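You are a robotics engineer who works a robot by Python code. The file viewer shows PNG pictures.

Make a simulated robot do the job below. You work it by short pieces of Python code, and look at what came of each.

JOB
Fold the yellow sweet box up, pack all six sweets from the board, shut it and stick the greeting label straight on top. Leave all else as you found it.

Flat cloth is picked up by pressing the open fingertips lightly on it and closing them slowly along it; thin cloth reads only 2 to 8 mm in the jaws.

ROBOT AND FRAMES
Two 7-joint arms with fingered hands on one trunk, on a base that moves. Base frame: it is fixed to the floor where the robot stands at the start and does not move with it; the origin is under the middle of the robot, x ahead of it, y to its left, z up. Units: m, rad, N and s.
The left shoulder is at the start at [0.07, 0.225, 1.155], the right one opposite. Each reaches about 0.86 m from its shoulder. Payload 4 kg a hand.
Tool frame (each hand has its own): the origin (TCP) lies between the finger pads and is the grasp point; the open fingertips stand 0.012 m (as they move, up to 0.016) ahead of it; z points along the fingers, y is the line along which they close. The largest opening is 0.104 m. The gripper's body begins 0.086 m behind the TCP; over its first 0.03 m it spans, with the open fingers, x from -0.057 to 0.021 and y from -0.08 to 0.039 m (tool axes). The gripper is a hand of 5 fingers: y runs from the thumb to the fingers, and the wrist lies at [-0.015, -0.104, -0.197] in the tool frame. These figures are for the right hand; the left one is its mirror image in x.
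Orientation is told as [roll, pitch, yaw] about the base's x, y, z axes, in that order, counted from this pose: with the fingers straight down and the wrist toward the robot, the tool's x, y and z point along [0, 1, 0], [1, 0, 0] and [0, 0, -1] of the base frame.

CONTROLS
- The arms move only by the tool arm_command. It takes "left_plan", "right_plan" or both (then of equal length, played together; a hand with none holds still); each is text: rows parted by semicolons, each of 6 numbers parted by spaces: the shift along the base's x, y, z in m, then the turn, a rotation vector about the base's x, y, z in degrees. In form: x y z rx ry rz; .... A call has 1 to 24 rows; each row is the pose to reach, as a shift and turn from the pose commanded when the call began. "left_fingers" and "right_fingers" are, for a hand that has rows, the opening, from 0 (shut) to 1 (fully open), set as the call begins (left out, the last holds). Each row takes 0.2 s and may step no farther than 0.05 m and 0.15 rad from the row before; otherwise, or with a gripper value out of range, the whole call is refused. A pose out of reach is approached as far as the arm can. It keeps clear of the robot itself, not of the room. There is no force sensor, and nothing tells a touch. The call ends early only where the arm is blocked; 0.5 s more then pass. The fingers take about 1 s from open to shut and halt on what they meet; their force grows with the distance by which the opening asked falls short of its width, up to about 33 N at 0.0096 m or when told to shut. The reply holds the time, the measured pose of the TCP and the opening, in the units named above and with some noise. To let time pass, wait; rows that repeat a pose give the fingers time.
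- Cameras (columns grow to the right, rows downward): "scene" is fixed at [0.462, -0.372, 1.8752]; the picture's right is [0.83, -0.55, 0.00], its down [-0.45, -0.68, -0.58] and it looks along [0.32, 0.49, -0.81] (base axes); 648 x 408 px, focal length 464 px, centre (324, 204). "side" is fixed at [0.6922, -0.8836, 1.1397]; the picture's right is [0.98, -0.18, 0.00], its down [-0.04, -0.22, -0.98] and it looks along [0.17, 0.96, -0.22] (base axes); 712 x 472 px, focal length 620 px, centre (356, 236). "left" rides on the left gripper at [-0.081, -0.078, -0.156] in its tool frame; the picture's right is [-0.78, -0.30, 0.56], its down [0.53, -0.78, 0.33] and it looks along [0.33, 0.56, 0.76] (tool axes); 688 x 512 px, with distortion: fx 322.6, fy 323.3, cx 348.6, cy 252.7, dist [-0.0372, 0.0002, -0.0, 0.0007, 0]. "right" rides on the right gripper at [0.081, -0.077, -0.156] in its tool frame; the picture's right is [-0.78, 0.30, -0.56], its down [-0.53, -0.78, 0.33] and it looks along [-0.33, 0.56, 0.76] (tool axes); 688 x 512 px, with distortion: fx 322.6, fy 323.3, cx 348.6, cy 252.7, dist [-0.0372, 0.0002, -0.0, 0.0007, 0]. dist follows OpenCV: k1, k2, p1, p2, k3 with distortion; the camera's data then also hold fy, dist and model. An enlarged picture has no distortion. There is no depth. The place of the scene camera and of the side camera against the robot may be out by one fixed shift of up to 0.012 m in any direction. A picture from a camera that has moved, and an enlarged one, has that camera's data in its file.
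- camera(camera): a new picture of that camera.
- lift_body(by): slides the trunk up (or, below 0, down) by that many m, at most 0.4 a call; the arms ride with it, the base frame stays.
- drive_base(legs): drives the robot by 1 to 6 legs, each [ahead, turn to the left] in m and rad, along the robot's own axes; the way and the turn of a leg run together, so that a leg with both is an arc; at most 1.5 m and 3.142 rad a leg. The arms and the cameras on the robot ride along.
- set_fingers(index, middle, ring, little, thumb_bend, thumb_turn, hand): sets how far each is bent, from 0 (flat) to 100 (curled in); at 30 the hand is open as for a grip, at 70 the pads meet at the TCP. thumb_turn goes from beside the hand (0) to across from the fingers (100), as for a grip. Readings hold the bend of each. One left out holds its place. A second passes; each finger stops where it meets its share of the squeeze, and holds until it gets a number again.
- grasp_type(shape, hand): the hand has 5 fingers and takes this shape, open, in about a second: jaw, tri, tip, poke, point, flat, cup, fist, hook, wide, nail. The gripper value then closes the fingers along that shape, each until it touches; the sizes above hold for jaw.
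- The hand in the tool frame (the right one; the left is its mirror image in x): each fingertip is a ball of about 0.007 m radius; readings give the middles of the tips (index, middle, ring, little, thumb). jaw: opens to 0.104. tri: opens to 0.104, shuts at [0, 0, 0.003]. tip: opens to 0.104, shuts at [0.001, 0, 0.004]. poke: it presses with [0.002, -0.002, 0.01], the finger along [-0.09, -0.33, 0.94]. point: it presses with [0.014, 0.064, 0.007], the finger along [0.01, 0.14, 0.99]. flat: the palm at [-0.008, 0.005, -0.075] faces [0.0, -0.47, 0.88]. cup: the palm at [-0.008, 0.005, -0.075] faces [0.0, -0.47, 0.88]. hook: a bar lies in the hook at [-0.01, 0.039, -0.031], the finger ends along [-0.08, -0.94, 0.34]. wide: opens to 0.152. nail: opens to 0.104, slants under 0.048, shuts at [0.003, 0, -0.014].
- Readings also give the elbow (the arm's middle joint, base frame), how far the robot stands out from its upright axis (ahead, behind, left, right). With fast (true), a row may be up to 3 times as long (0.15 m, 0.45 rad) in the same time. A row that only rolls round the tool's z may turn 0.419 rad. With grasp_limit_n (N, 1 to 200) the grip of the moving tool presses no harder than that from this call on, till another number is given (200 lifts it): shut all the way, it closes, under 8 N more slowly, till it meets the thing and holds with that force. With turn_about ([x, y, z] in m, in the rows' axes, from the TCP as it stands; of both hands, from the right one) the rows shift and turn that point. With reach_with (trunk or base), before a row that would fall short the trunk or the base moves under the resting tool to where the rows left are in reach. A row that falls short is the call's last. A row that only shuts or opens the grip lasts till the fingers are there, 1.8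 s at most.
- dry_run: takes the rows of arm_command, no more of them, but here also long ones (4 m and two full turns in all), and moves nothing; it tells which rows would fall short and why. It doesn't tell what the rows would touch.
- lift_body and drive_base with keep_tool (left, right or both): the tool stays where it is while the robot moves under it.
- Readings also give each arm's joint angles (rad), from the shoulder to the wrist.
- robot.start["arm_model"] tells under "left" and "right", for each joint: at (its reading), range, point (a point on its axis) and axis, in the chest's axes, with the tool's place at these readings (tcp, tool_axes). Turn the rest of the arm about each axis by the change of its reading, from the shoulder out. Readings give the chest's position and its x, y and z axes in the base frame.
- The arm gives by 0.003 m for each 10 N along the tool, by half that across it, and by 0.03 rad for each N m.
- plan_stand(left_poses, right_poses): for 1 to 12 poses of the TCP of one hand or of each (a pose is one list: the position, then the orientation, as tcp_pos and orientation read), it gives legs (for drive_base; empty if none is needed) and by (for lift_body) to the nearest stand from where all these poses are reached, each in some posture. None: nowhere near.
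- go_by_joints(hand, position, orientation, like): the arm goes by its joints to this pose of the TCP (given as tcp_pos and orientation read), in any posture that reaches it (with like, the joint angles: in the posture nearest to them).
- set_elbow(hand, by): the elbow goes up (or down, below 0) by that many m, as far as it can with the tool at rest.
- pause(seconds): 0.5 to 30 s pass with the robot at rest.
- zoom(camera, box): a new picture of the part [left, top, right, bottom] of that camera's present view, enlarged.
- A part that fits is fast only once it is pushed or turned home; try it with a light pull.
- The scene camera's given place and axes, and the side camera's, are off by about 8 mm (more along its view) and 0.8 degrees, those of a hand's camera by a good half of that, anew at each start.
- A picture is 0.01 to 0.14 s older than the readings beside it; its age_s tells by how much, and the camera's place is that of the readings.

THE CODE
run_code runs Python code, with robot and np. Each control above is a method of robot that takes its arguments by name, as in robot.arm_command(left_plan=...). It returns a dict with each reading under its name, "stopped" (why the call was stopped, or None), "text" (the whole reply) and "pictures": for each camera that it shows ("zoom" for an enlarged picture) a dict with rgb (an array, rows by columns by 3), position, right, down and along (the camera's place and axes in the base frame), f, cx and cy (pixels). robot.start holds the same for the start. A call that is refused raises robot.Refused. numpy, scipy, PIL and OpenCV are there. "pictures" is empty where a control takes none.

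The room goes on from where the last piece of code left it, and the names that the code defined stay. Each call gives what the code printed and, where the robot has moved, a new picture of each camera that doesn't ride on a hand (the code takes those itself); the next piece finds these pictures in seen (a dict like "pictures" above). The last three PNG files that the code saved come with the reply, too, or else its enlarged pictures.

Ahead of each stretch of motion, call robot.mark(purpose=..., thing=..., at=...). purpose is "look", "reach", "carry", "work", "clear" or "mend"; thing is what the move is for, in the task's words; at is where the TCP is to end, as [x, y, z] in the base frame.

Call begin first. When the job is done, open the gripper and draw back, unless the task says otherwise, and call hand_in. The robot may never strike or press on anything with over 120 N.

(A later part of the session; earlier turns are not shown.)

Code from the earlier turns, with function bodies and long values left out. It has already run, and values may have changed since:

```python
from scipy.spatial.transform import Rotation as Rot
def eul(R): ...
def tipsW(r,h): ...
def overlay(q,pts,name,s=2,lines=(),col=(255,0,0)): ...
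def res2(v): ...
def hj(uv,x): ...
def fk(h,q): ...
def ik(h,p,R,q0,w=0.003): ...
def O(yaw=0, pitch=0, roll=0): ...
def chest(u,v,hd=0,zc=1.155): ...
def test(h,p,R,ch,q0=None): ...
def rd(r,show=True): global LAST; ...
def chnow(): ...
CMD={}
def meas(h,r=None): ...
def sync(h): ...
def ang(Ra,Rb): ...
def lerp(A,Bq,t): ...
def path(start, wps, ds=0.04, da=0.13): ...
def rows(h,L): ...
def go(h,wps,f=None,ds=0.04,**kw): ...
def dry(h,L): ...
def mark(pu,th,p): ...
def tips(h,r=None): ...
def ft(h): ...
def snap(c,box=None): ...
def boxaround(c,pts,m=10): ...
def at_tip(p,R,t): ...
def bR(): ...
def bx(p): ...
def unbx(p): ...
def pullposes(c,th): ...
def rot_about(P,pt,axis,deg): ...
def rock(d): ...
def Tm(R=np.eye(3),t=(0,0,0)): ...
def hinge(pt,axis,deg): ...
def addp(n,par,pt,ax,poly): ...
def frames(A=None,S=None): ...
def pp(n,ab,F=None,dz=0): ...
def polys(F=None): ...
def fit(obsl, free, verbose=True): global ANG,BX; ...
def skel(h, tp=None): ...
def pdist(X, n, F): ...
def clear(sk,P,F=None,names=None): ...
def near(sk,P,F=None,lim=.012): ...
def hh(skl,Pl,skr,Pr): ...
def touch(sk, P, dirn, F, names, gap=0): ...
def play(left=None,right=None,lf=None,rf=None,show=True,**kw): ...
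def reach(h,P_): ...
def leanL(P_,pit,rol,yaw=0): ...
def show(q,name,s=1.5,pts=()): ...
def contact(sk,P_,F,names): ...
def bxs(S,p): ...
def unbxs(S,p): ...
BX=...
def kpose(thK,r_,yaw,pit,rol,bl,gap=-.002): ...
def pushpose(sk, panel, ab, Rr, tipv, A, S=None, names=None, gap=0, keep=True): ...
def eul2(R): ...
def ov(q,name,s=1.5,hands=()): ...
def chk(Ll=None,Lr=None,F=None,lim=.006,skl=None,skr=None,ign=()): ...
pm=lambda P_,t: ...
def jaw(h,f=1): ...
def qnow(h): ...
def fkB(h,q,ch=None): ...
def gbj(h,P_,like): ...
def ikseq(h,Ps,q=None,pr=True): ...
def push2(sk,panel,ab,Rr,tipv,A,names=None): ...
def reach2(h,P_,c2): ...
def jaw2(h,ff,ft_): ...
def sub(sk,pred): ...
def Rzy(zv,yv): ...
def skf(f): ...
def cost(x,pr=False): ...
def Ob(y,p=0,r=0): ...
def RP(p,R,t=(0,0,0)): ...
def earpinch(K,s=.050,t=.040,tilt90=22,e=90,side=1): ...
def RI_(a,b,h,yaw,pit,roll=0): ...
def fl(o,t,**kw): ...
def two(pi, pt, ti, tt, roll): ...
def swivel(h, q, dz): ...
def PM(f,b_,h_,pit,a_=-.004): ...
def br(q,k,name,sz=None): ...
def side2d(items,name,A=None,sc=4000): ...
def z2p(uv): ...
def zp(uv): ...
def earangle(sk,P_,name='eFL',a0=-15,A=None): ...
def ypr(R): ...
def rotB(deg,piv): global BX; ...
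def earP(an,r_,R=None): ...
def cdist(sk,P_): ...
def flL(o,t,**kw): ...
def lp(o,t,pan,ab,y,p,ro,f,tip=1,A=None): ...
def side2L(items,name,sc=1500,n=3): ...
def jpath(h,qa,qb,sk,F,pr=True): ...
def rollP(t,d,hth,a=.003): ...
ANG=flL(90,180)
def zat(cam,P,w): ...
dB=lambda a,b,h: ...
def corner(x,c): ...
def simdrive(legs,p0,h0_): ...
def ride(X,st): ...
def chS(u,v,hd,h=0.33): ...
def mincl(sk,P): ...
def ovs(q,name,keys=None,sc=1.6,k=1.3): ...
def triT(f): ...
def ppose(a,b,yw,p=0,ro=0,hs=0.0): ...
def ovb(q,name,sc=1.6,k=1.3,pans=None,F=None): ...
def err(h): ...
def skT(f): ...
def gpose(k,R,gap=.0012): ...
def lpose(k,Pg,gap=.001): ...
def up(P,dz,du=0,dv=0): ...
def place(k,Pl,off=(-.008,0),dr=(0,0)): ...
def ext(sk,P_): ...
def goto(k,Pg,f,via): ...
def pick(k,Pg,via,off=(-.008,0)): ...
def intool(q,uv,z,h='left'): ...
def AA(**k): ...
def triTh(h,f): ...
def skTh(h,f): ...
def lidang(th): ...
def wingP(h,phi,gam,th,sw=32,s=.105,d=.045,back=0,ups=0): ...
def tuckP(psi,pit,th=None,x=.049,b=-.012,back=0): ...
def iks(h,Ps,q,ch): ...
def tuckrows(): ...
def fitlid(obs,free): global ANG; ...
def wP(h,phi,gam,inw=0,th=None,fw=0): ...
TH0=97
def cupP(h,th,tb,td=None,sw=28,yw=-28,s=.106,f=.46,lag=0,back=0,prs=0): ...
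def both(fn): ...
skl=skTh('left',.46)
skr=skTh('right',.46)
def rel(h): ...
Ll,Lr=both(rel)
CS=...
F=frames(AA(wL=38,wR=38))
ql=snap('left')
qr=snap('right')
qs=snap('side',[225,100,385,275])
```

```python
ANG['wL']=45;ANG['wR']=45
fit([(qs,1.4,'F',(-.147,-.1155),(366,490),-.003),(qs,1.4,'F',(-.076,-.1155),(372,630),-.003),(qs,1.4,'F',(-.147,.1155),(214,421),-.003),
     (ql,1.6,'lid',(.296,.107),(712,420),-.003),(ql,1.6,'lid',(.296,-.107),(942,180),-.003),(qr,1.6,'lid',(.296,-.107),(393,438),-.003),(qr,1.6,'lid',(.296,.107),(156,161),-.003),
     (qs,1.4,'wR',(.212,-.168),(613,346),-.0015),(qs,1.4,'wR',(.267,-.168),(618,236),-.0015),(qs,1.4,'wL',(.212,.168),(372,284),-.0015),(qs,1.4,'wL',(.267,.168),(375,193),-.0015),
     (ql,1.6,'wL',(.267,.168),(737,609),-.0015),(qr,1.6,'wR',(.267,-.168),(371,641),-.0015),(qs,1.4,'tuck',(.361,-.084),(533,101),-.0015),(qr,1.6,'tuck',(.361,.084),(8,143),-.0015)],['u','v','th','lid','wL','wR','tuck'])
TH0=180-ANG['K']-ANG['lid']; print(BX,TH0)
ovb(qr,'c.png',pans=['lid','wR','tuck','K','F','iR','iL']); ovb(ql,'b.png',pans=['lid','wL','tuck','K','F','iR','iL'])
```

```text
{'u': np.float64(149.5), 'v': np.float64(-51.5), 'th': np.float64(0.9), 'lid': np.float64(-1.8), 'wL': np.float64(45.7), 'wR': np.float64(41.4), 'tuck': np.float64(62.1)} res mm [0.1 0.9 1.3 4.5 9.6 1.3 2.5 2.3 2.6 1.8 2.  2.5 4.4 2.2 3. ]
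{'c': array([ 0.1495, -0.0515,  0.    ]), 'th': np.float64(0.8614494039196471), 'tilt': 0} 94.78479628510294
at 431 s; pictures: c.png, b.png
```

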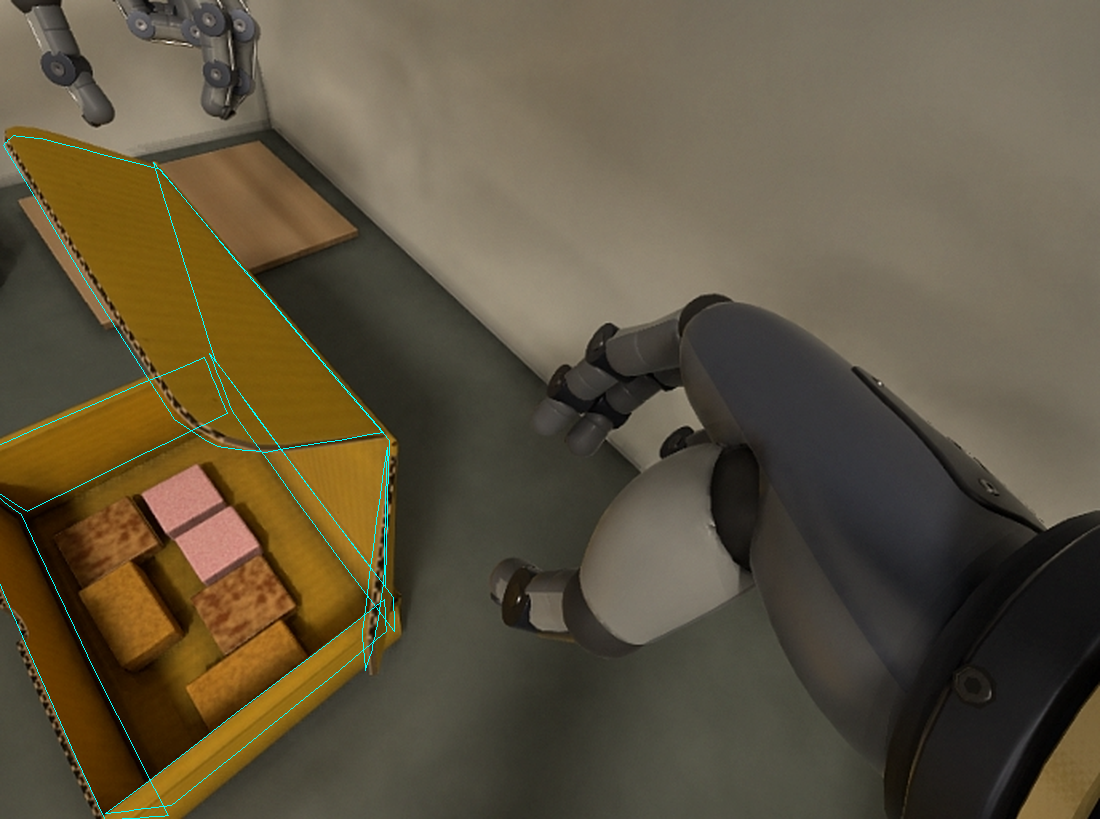

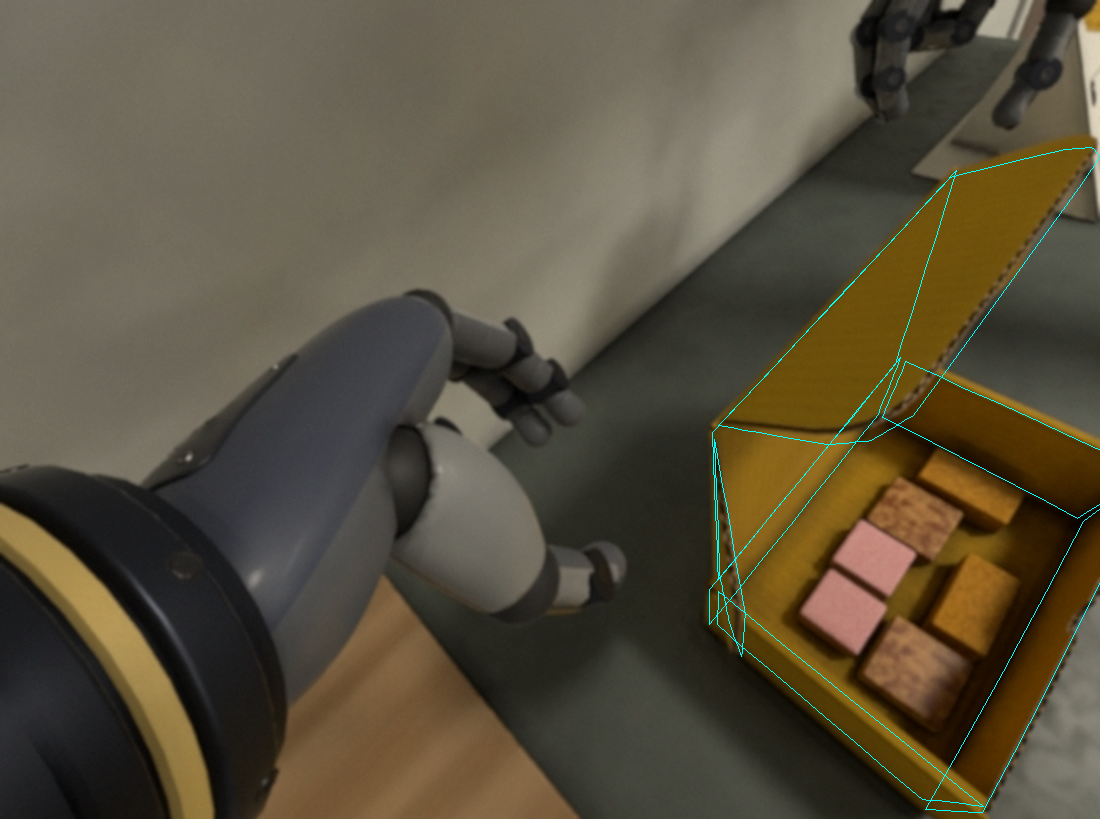

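```python
def push(h):
    k=dict(lag=-13,s=.106)
    L=path(CMD[h],[cupP(h,TH0,.049,.019,**k)],.02)
    return L+[cupP(h,TH0,tb,td,**k) for tb,td in ((.038,.028),(.028,.034),(.018,.039),(.008,.0415),(.000,.042))]
Ll,Lr=both(push); print([near(skl,P_,frames(),.01) for P_ in Ll[:4]],[near(skr,P_,frames(),.01) for P_ in Lr[:4]])
mark('work','fold the wings in and lower the lid',cupP('right',33,.01,lag=18)[0])
r=play(left=Ll,right=Lr); ft('left'); ft('right')
F=frames(AA(wL=95,wR=95))
ql=snap('left'); qr=snap('right'); qs=snap('side',[225,100,385,275])
ovb(ql,'b.png',pans=['lid','wL','tuck','K','F'],F=F); ovb(qr,'c.png',pans=['lid','wR','tuck','K','F'],F=F)
ovb(qs,'a.png',sc=1.4,pans=['F','K','lid','wL','wR','tuck'],F=F)
```

```text
[{}, {}, {}, {'wL': (-0.0017, 'th2')}] [{}, {}, {'wR': (0.0089, 'th2')}, {'wR': (-0.0052, 'th2')}]
t 432.7 stopped: None chest [-0.436 -0.127  0.332]
  left [0.2227 0.0434 0.1854] ypr [-27.5   7.2 -24.2] w 0.0493 q [ 1.18  0.67 -0.82  1.32  1.52 -1.17  0.07] el [-0.12  0.29  0.24]
  right [ 0.2243 -0.1425  0.1862] ypr [29.2  7.  24.1] w 0.0491 q [ 1.39  0.48 -1.21  1.31  1.5  -0.94  0.36] el [-0.07 -0.49  0.28]
  err left [-0.0004  0.0016  0.0001] [-0.   0.1 -0.1]
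  err right [-0.0016 -0.0001  0.0009] [-0.2  0.2  0.1]
left tri [52.0, 51.0, 95.0, 96.0, 51.0, 100.0] [[-0.0082, 0.0306, 0.0043], [0.009, 0.0316, 0.0036], [0.0249, -0.0072, -0.056], [0.0359, -0.0078, -0.062], [0.0011, -0.0329, 0.0023]]
right tri [52.0, 51.0, 95.0, 96.0, 51.0, 100.0] [[0.0098, 0.0304, 0.0038], [-0.008, 0.0312, 0.0042], [-0.0251, -0.0069, -0.0554], [-0.0362, -0.0086, -0.0627], [-0.002, -0.0328, 0.0033]]
at 433 s; pictures: scene, side, b.png, c.png, a.png
```

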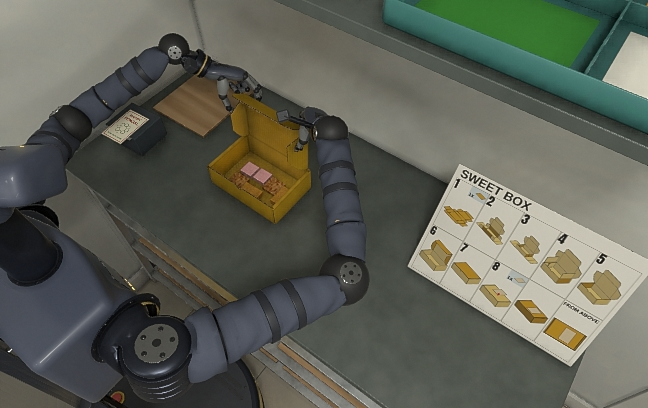

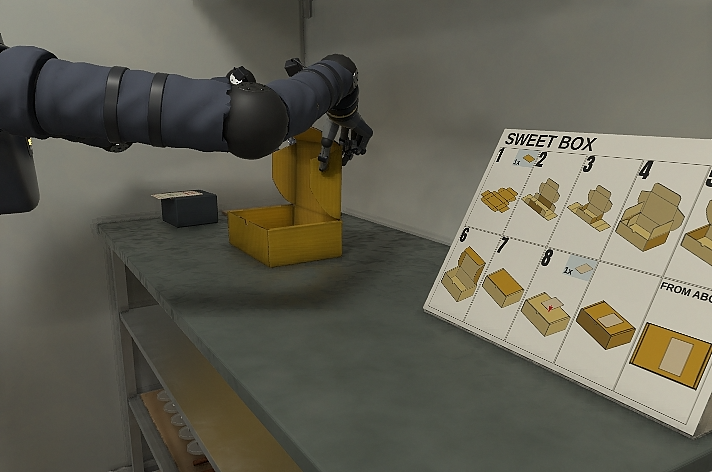

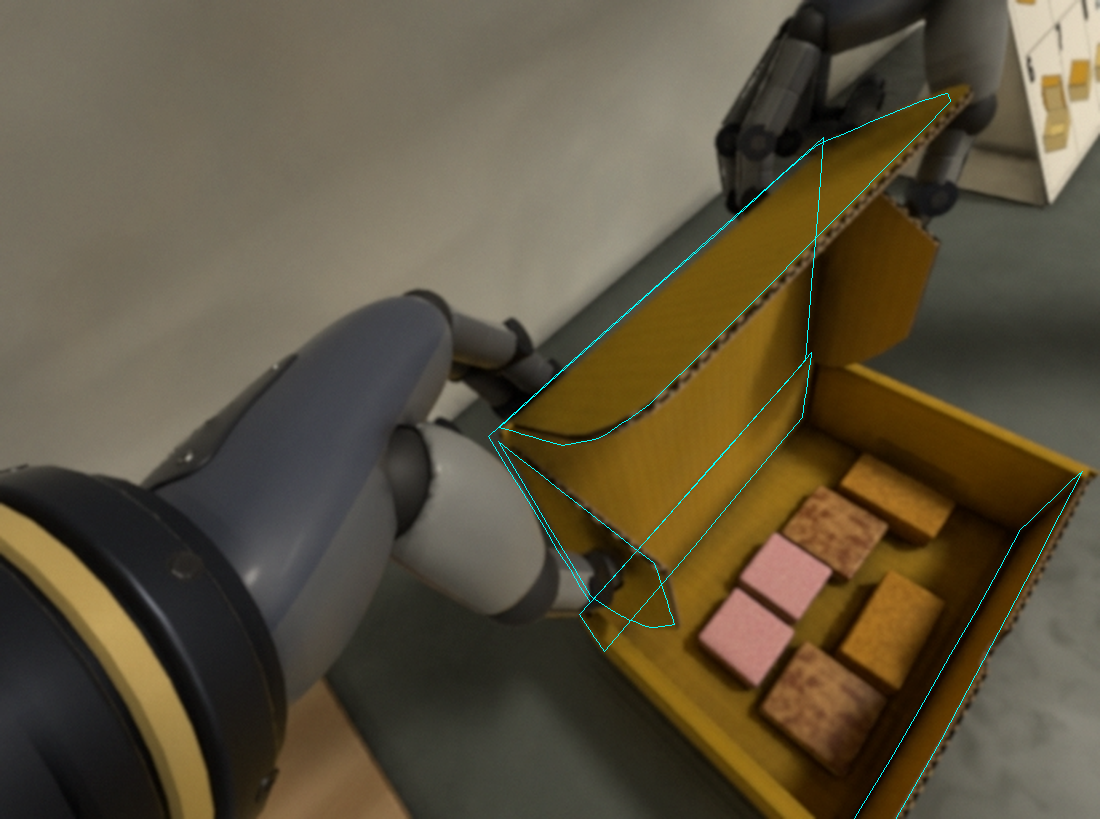

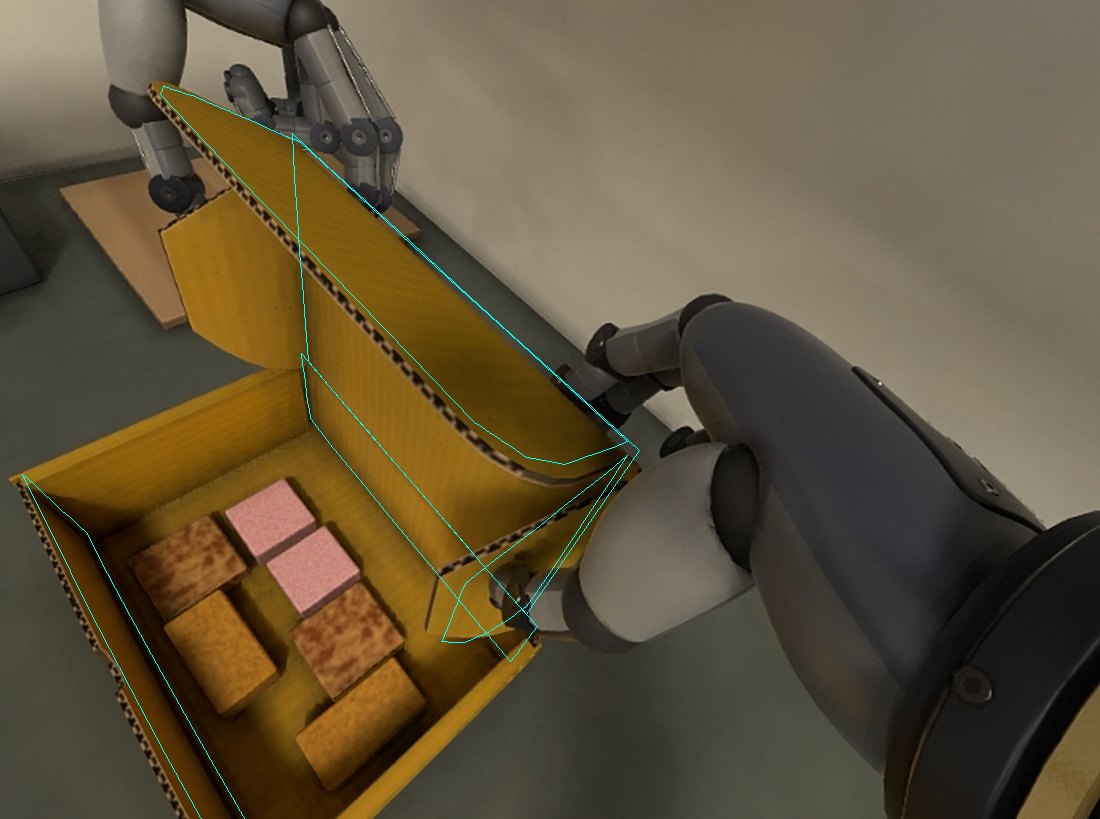

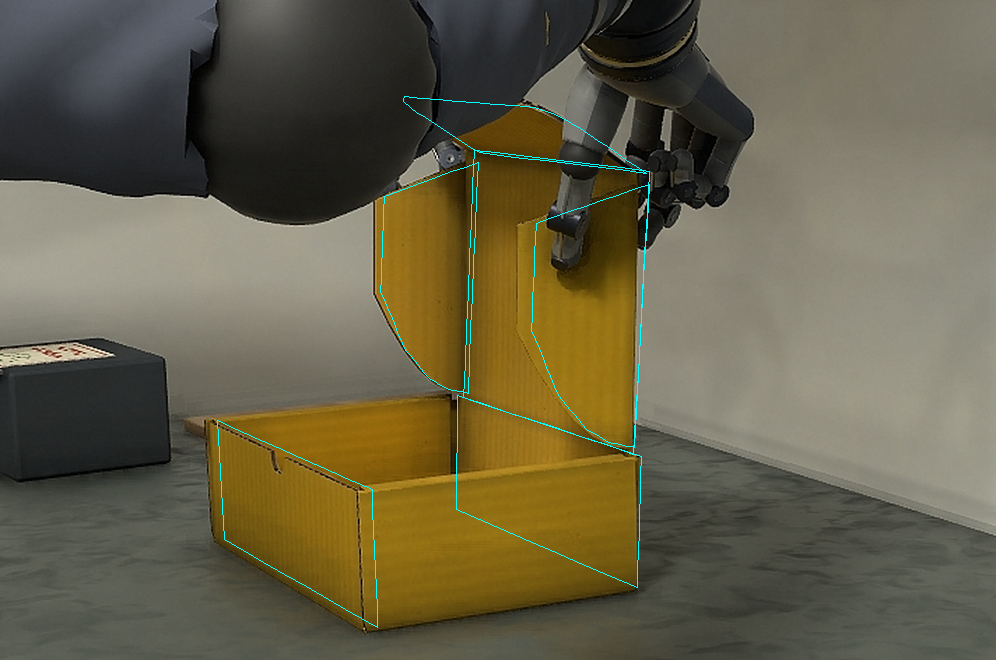

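```python
A1=dict(ANG); ANG['wL']=96; ANG['wR']=104
fit([(qs,1.4,'F',(-.147,-.1155),(358,490),-.003),(qs,1.4,'F',(-.076,-.1155),(365,631),-.003),(ql,1.6,'F',(-.147,-.1155),(1091,471),-.0015),(qr,1.6,'F',(-.147,.1155),(17,480),-.0015),
     (ql,1.6,'lid',(.296,.107),(500,432),-.003),(qr,1.6,'lid',(.296,-.107),(637,458),-.003),(qs,1.4,'wR',(.267,-.168),(518,225),-.0015),(qs,1.4,'wL',(.212,.168),(374,295),-.0015),
     (ql,1.6,'wL',(.267,.168),(663,566),-.0015),(qr,1.6,'wR',(.267,-.168),(439,573),-.0015),(qr,1.6,'wL',(.267,.168),(160,231),-.0015),(ql,1.6,'wR',(.267,-.168),(939,241),-.0015)],['u','v','th','lid','wL','wR'])
print(BX,180-87-ANG['lid'])
DS=((90,-13,.104),(84,-12,.103),(78,-11,.103),(72,-9,.103),(66,-7,.103),(60,-4,.103),(54,0,.104))
Ll,Lr=both(lambda h:[cupP(h,th,.001,lag=lg,s=s_,prs=.001) for th,lg,s_ in DS]); print(Ll[0][0]-CMD['left'][0],Lr[0][0]-CMD['right'][0])
r=play(left=Ll,right=Lr); ft('left'); ft('right')
F=frames(AA(wL=98,wR=98,lid=lidang(54)))
ql=snap('left'); qr=snap('right'); qs=snap('side',[205,120,385,275])
ovb(ql,'b.png',pans=['lid','wL','tuck','K','F'],F=F); ovb(qr,'c.png',pans=['lid','wR','tuck','K','F'],F=F)
ovb(qs,'a.png',sc=1.4,pans=['F','K','lid','wL','wR','tuck'],F=F)
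```

```text
{'u': np.float64(147.3), 'v': np.float64(-53.6), 'th': np.float64(0.5), 'lid': np.float64(-0.5), 'wL': np.float64(95.5), 'wR': np.float64(106.7)} res mm [1.8 1.4 2.  1.  1.  1.3 2.4 1.7 2.4 1.1 0.5 0.7]
{'c': array([ 0.1473, -0.0536,  0.    ]), 'th': np.float64(0.4581257950178933), 'tilt': 0} 93.47692069183363
[-0.0115 -0.0018 -0.0028] [-0.0128 -0.0038 -0.0028]
t 434.9 stopped: None chest [-0.437 -0.127  0.332]
  left [0.1492 0.0398 0.1486] ypr [-32.9  31.6  -9.1] w 0.0491 q [ 0.72  0.98 -0.72  1.92  1.19 -0.59  0.14] el [-0.23  0.36  0.2 ]
  right [ 0.1507 -0.1468  0.1481] ypr [33.4 31.2  9.4] w 0.0483 q [ 1.08  0.73 -1.2   1.93  0.62 -0.64  0.83] el [-0.13 -0.56  0.22]
  err left [-0.0019  0.0002  0.002 ] [-0.1 -0.4  0.1]
  err right [-0.0019 -0.      0.0015] [ 0.1  0.1 -0.3]
left tri [51.0, 51.0, 95.0, 96.0, 51.0, 100.0] [[-0.0098, 0.0321, 0.0043], [0.009, 0.0316, 0.0036], [0.0249, -0.0072, -0.056], [0.0359, -0.0078, -0.062], [0.0, -0.0316, 0.0028]]
right tri [51.0, 51.0, 95.0, 96.0, 51.0, 100.0] [[0.0082, 0.031, 0.0042], [-0.008, 0.0312, 0.0042], [-0.0251, -0.0069, -0.0554], [-0.0362, -0.0086, -0.0627], [-0.0008, -0.0319, 0.0024]]
at 435 s; pictures: scene, side, b.png, c.png, a.png
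```

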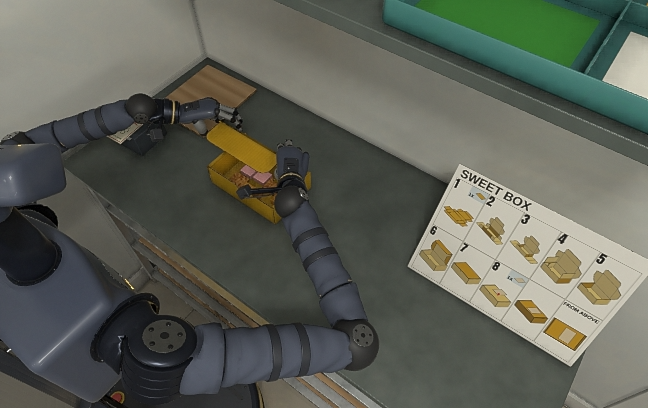

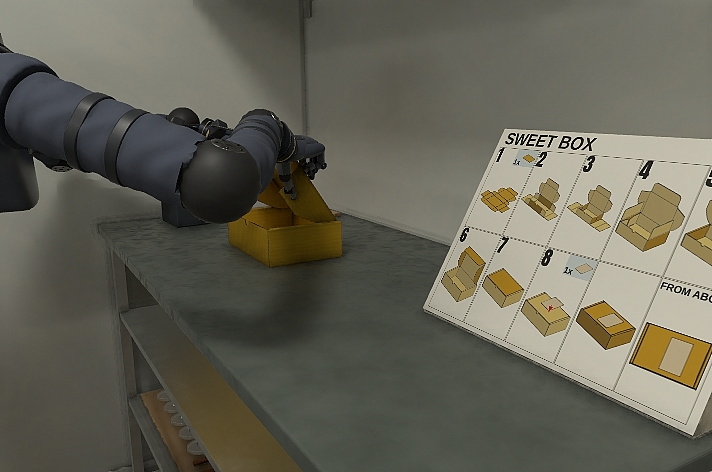

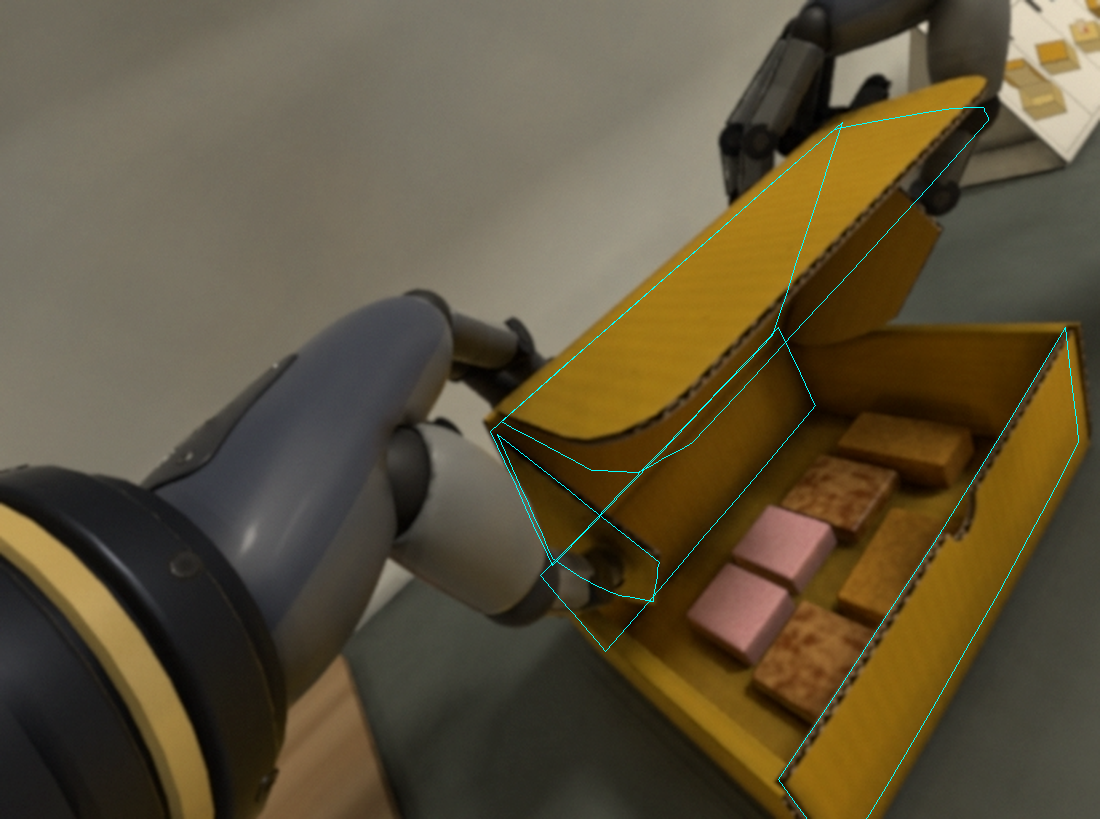

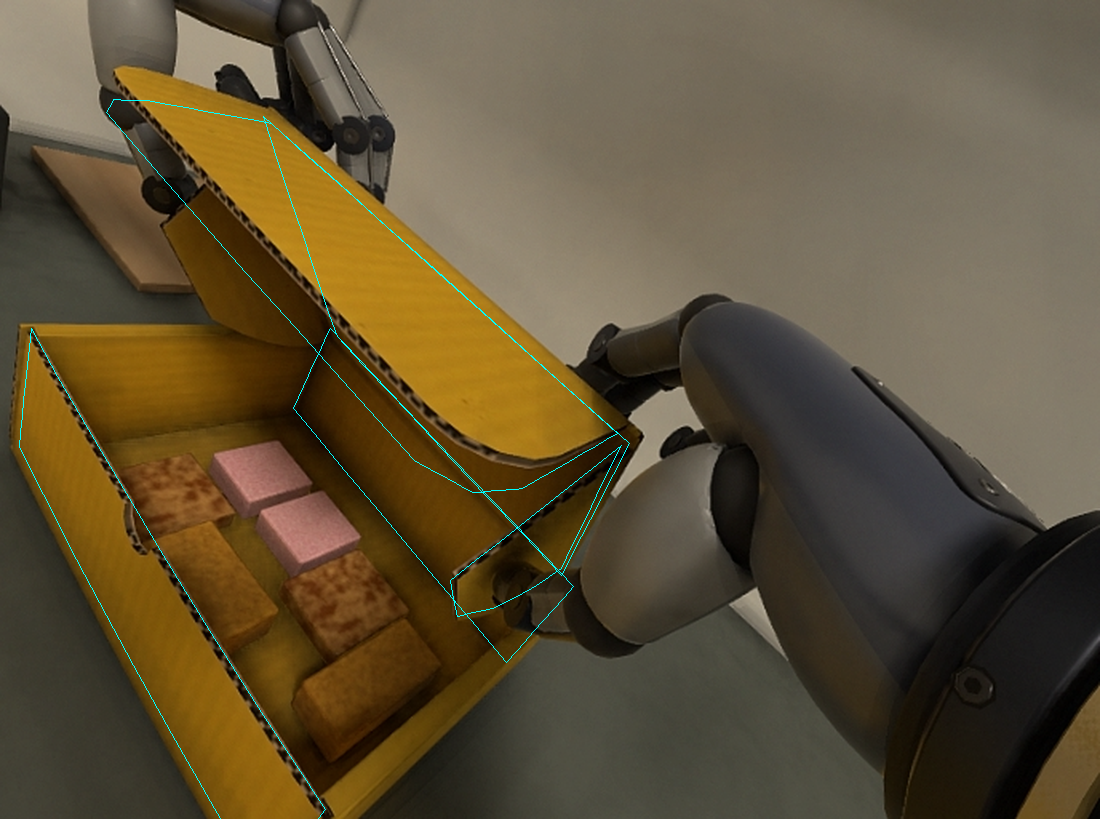

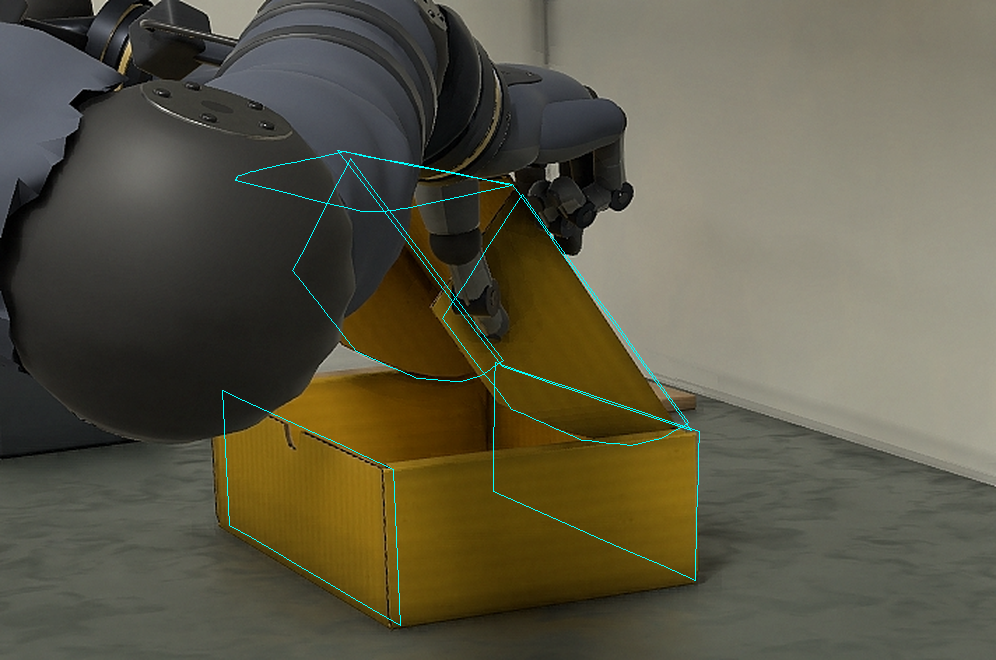

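```python
def low(h):
    return [cupP(h,th,tb,lag=lg,s=.104,prs=.001,yw=yw) for th,tb,lg,yw in ((48,.002,4,-28),(42,.004,8,-29),(37,.009,12,-32),(33,.016,16,-36),(31,.023,18,-41))]
Ll,Lr=both(low)
F=frames(AA(wL=88,wR=88,lid=lidang(31),tuck=55)); print(near(skl,Ll[-1],F,.015)); 
for h,L_ in (('left',Ll),('right',Lr)): ikseq(h,L_[::2]); dry(h,L_)
```

```text
{'lid': (-0.001, 'idx3'), 'wL': (0.0111, 'mid3')}
   [ 0.67  0.99 -0.72  1.94  1.15 -0.53  0.13] 0.0 [-0.24  0.37  0.19] 0.396
   [ 0.65  1.02 -0.76  1.93  1.24 -0.46 -0.03] 0.0 [-0.25  0.37  0.19] 0.397
   [ 0.69  1.01 -0.75  1.87  1.49 -0.57 -0.37] 0.0001 [-0.24  0.37  0.2 ] 0.414
dry left 5 every row is in reach
   [ 1.03  0.74 -1.19  1.95  0.53 -0.62  0.84] 0.0 [-0.14 -0.56  0.21] 0.393
   [ 1.01  0.77 -1.23  1.95  0.5  -0.55  0.78] 0.0 [-0.15 -0.57  0.2 ] 0.392
   [ 1.18  0.81 -1.4   1.9   0.76 -0.45  0.55] 0.0001 [-0.14 -0.58  0.24] 0.405
dry right 5 every row is in reach
at 435 s; pictures: scene, side
```

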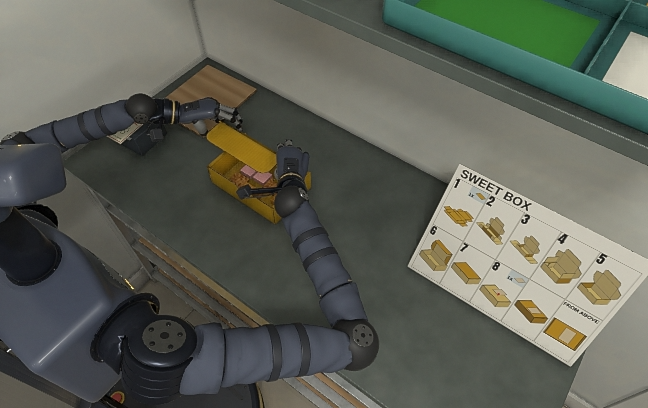

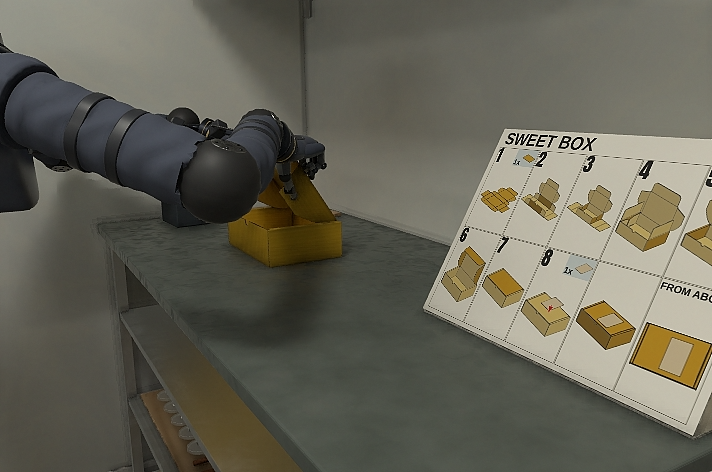

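```python
Lr=[cupP('right',th,tb,lag=lg,s=.104,prs=.001,yw=yw) for th,tb,lg,yw in ((48,.002,3,-28),(42,.004,7,-28),(37,.008,11,-28),(33,.012,14,-28),(31,.015,15,-28))]
r=play(left=Ll,right=Lr); ft('left'); ft('right')
ANG.update(wL=88,wR=88,lid=lidang(31),tuck=55)
ql=snap('left'); qr=snap('right'); qc=snap('scene',[180,100,340,235])
ovb(ql,'b.png',pans=['lid','wL','wR','tuck','K','F']); ovb(qr,'c.png',pans=['lid','wR','wL','tuck','K','F'])
ovb(qc,'a.png',sc=1.6,pans=['F','K','lid','tuck'])
```

```text
t 436.4 stopped: None chest [-0.437 -0.128  0.33 ]
  left [0.1349 0.0543 0.1136] ypr [-48.6  30.3   1.7] w 0.0485 q [ 0.75  1.06 -0.84  1.88  1.52 -0.51 -0.36] el [-0.24  0.38  0.21]
  right [ 0.1341 -0.161   0.109 ] ypr [36.9 37.6  3.8] w 0.047 q [ 0.88  0.78 -1.15  2.    0.29 -0.54  0.9 ] el [-0.17 -0.57  0.18]
  err left [-0.002 -0.001  0.001] [-0.5 -0.4 -0.1]
  err right [-0.0012 -0.0001  0.0013] [0.  0.3 0.1]
left tri [50.0, 51.0, 95.0, 96.0, 51.0, 100.0] [[-0.0098, 0.0321, 0.0043], [0.009, 0.0316, 0.0036], [0.0249, -0.0072, -0.056], [0.0359, -0.0078, -0.062], [0.0004, -0.0313, 0.0032]]
right tri [51.0, 51.0, 95.0, 96.0, 52.0, 100.0] [[0.0078, 0.0304, 0.005], [-0.008, 0.0312, 0.0042], [-0.0251, -0.0069, -0.0554], [-0.0362, -0.0086, -0.0627], [0.0007, -0.0313, 0.0031]]
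at 436 s; pictures: scene, side, b.png, c.png, a.png
```

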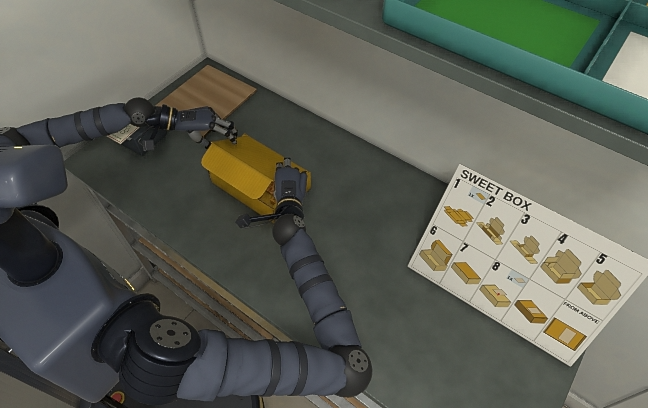

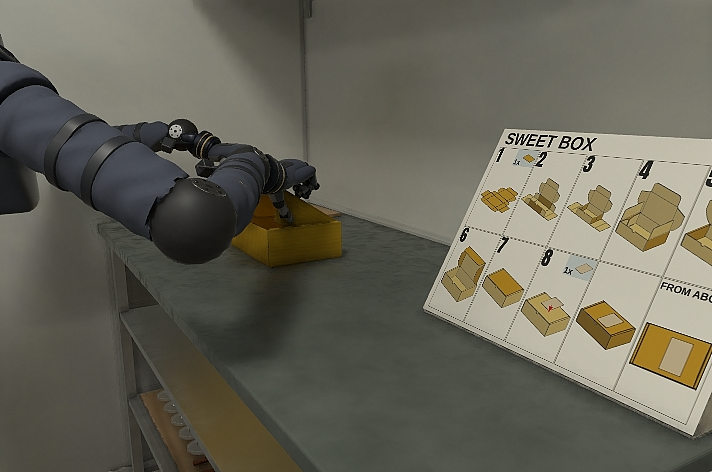

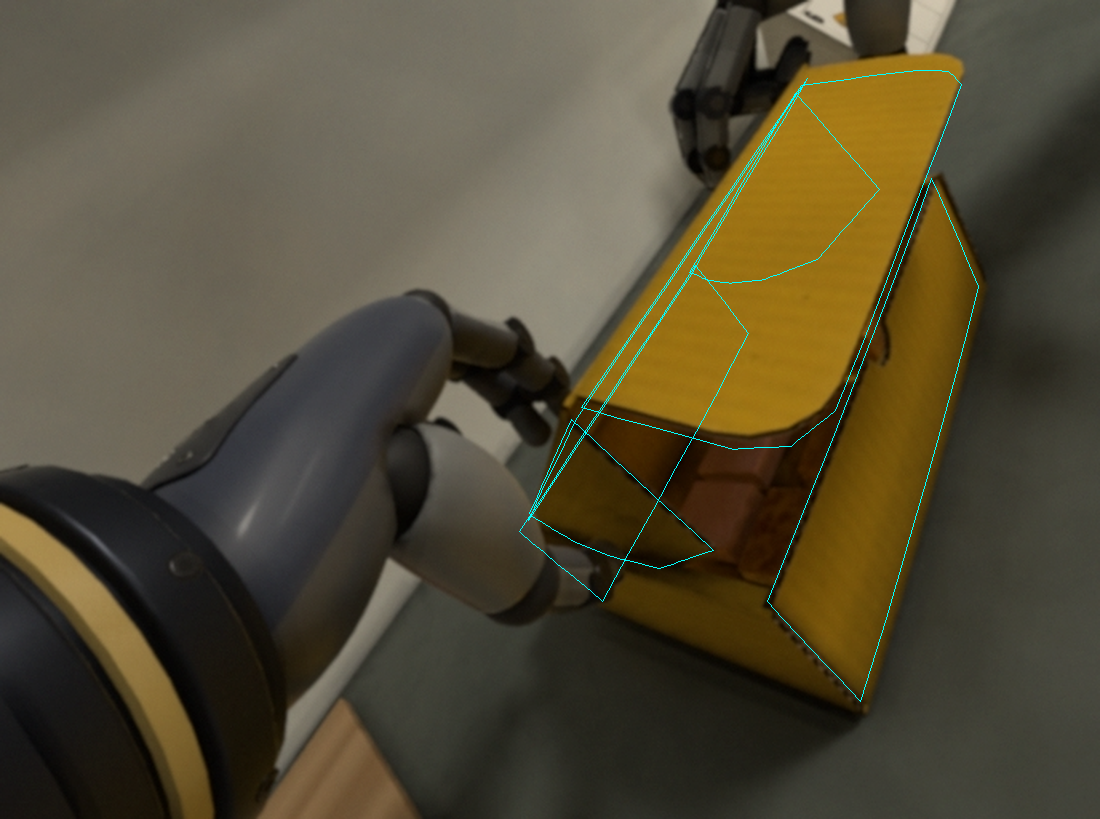

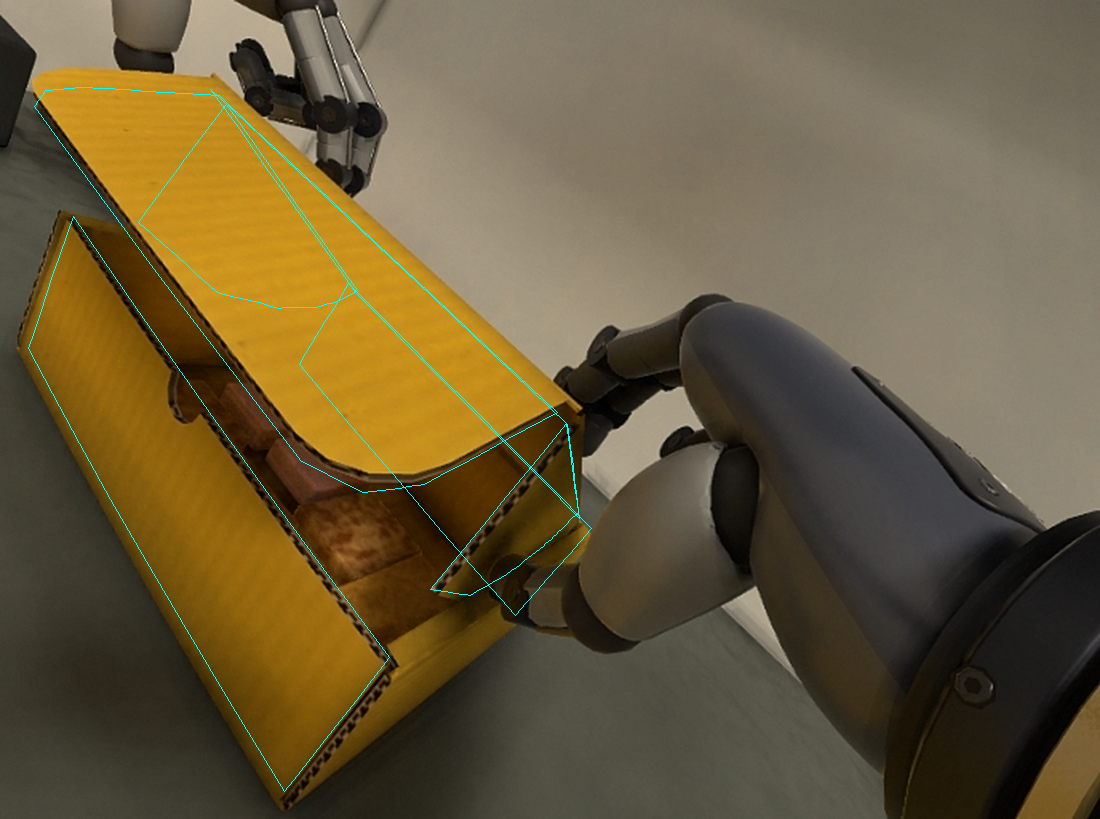

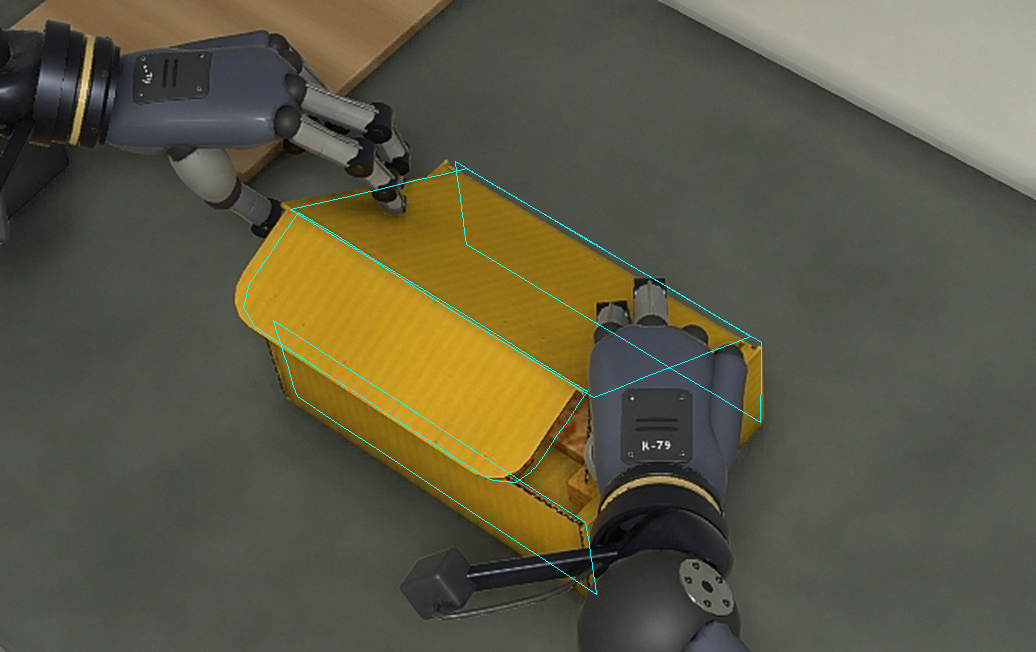

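```python
fit([(ql,1.6,'F',(-.147,.1155),(768,603),-.0015),(ql,1.6,'F',(-.076,.1155),(863,712),-.003),(ql,1.6,'F',(-.147,-.1155),(938,177),-.0015),(qr,1.6,'F',(-.147,-.1155),(392,666),-.0015),(qr,1.6,'F',(-.147,.1155),(66,214),-.0015),(qr,1.6,'F',(-.076,-.1155),(284,803),-.003),
     (ql,1.6,'lid',(.296,.107),(570,399),-.002),(ql,1.6,'lid',(.296,-.107),(806,66),-.003),(qr,1.6,'lid',(.296,-.107),(573,407),-.002),(qr,1.6,'lid',(.296,.107),(214,75),-.003),
     (ql,1.6,'tuck',(.343,.102),(745,437),-.0015),(qr,1.6,'tuck',(.343,-.102),(418,477),-.0015),(ql,1.6,'tuck',(.361,.084),(838,398),-.0015),(qr,1.6,'tuck',(.361,-.084),(300,447),-.0015)],['u','v','th','K','lid','tuck'])
print(BX,180-ANG['K']-ANG['lid'])
F=frames(); print('hinge',unbx(pp('lid',(.147,0),F,-.0015)).round(4),'crease',unbx(pp('lid',(.296,0),F,-.0015)).round(4),'tip',unbx(pp('tuck',(.361,0),F,-.0015)).round(4),'Ftop',unbx(pp('F',(-.147,0),F,0)).round(4))
print([ (np.linalg.inv(F['lid'])@np.r_[t,1])[:3].round(4) for t in tips('left')[[0,1,4]]])
ovb(ql,'b.png',pans=['lid','tuck','F']); ovb(qr,'c.png',pans=['lid','tuck','F'])
```

```text
{'u': np.float64(147.3), 'v': np.float64(-54.0), 'th': np.float64(0.4), 'K': np.float64(91.1), 'lid': np.float64(56.5), 'tuck': np.float64(57.4)} res mm [1.3 4.7 1.8 2.4 1.8 3.7 2.3 1.  1.4 0.7 1.9 1.3 1.2 1.3]
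{'c': array([ 0.1473, -0.054 ,  0.    ]), 'th': np.float64(0.42313646719252845), 'tilt': 0} 32.42891899778091
hinge [ 0.0747 -0.      0.0695] crease [-0.0511 -0.      0.1494] tip [-0.11   -0.      0.1219] Ftop [-0.0745  0.      0.0695]
[array([ 0.2395,  0.0794, -0.0094]), array([ 0.2285,  0.0925, -0.0174]), array([0.2472, 0.1279, 0.0319])]
at 436 s; pictures: b.png, c.png
```

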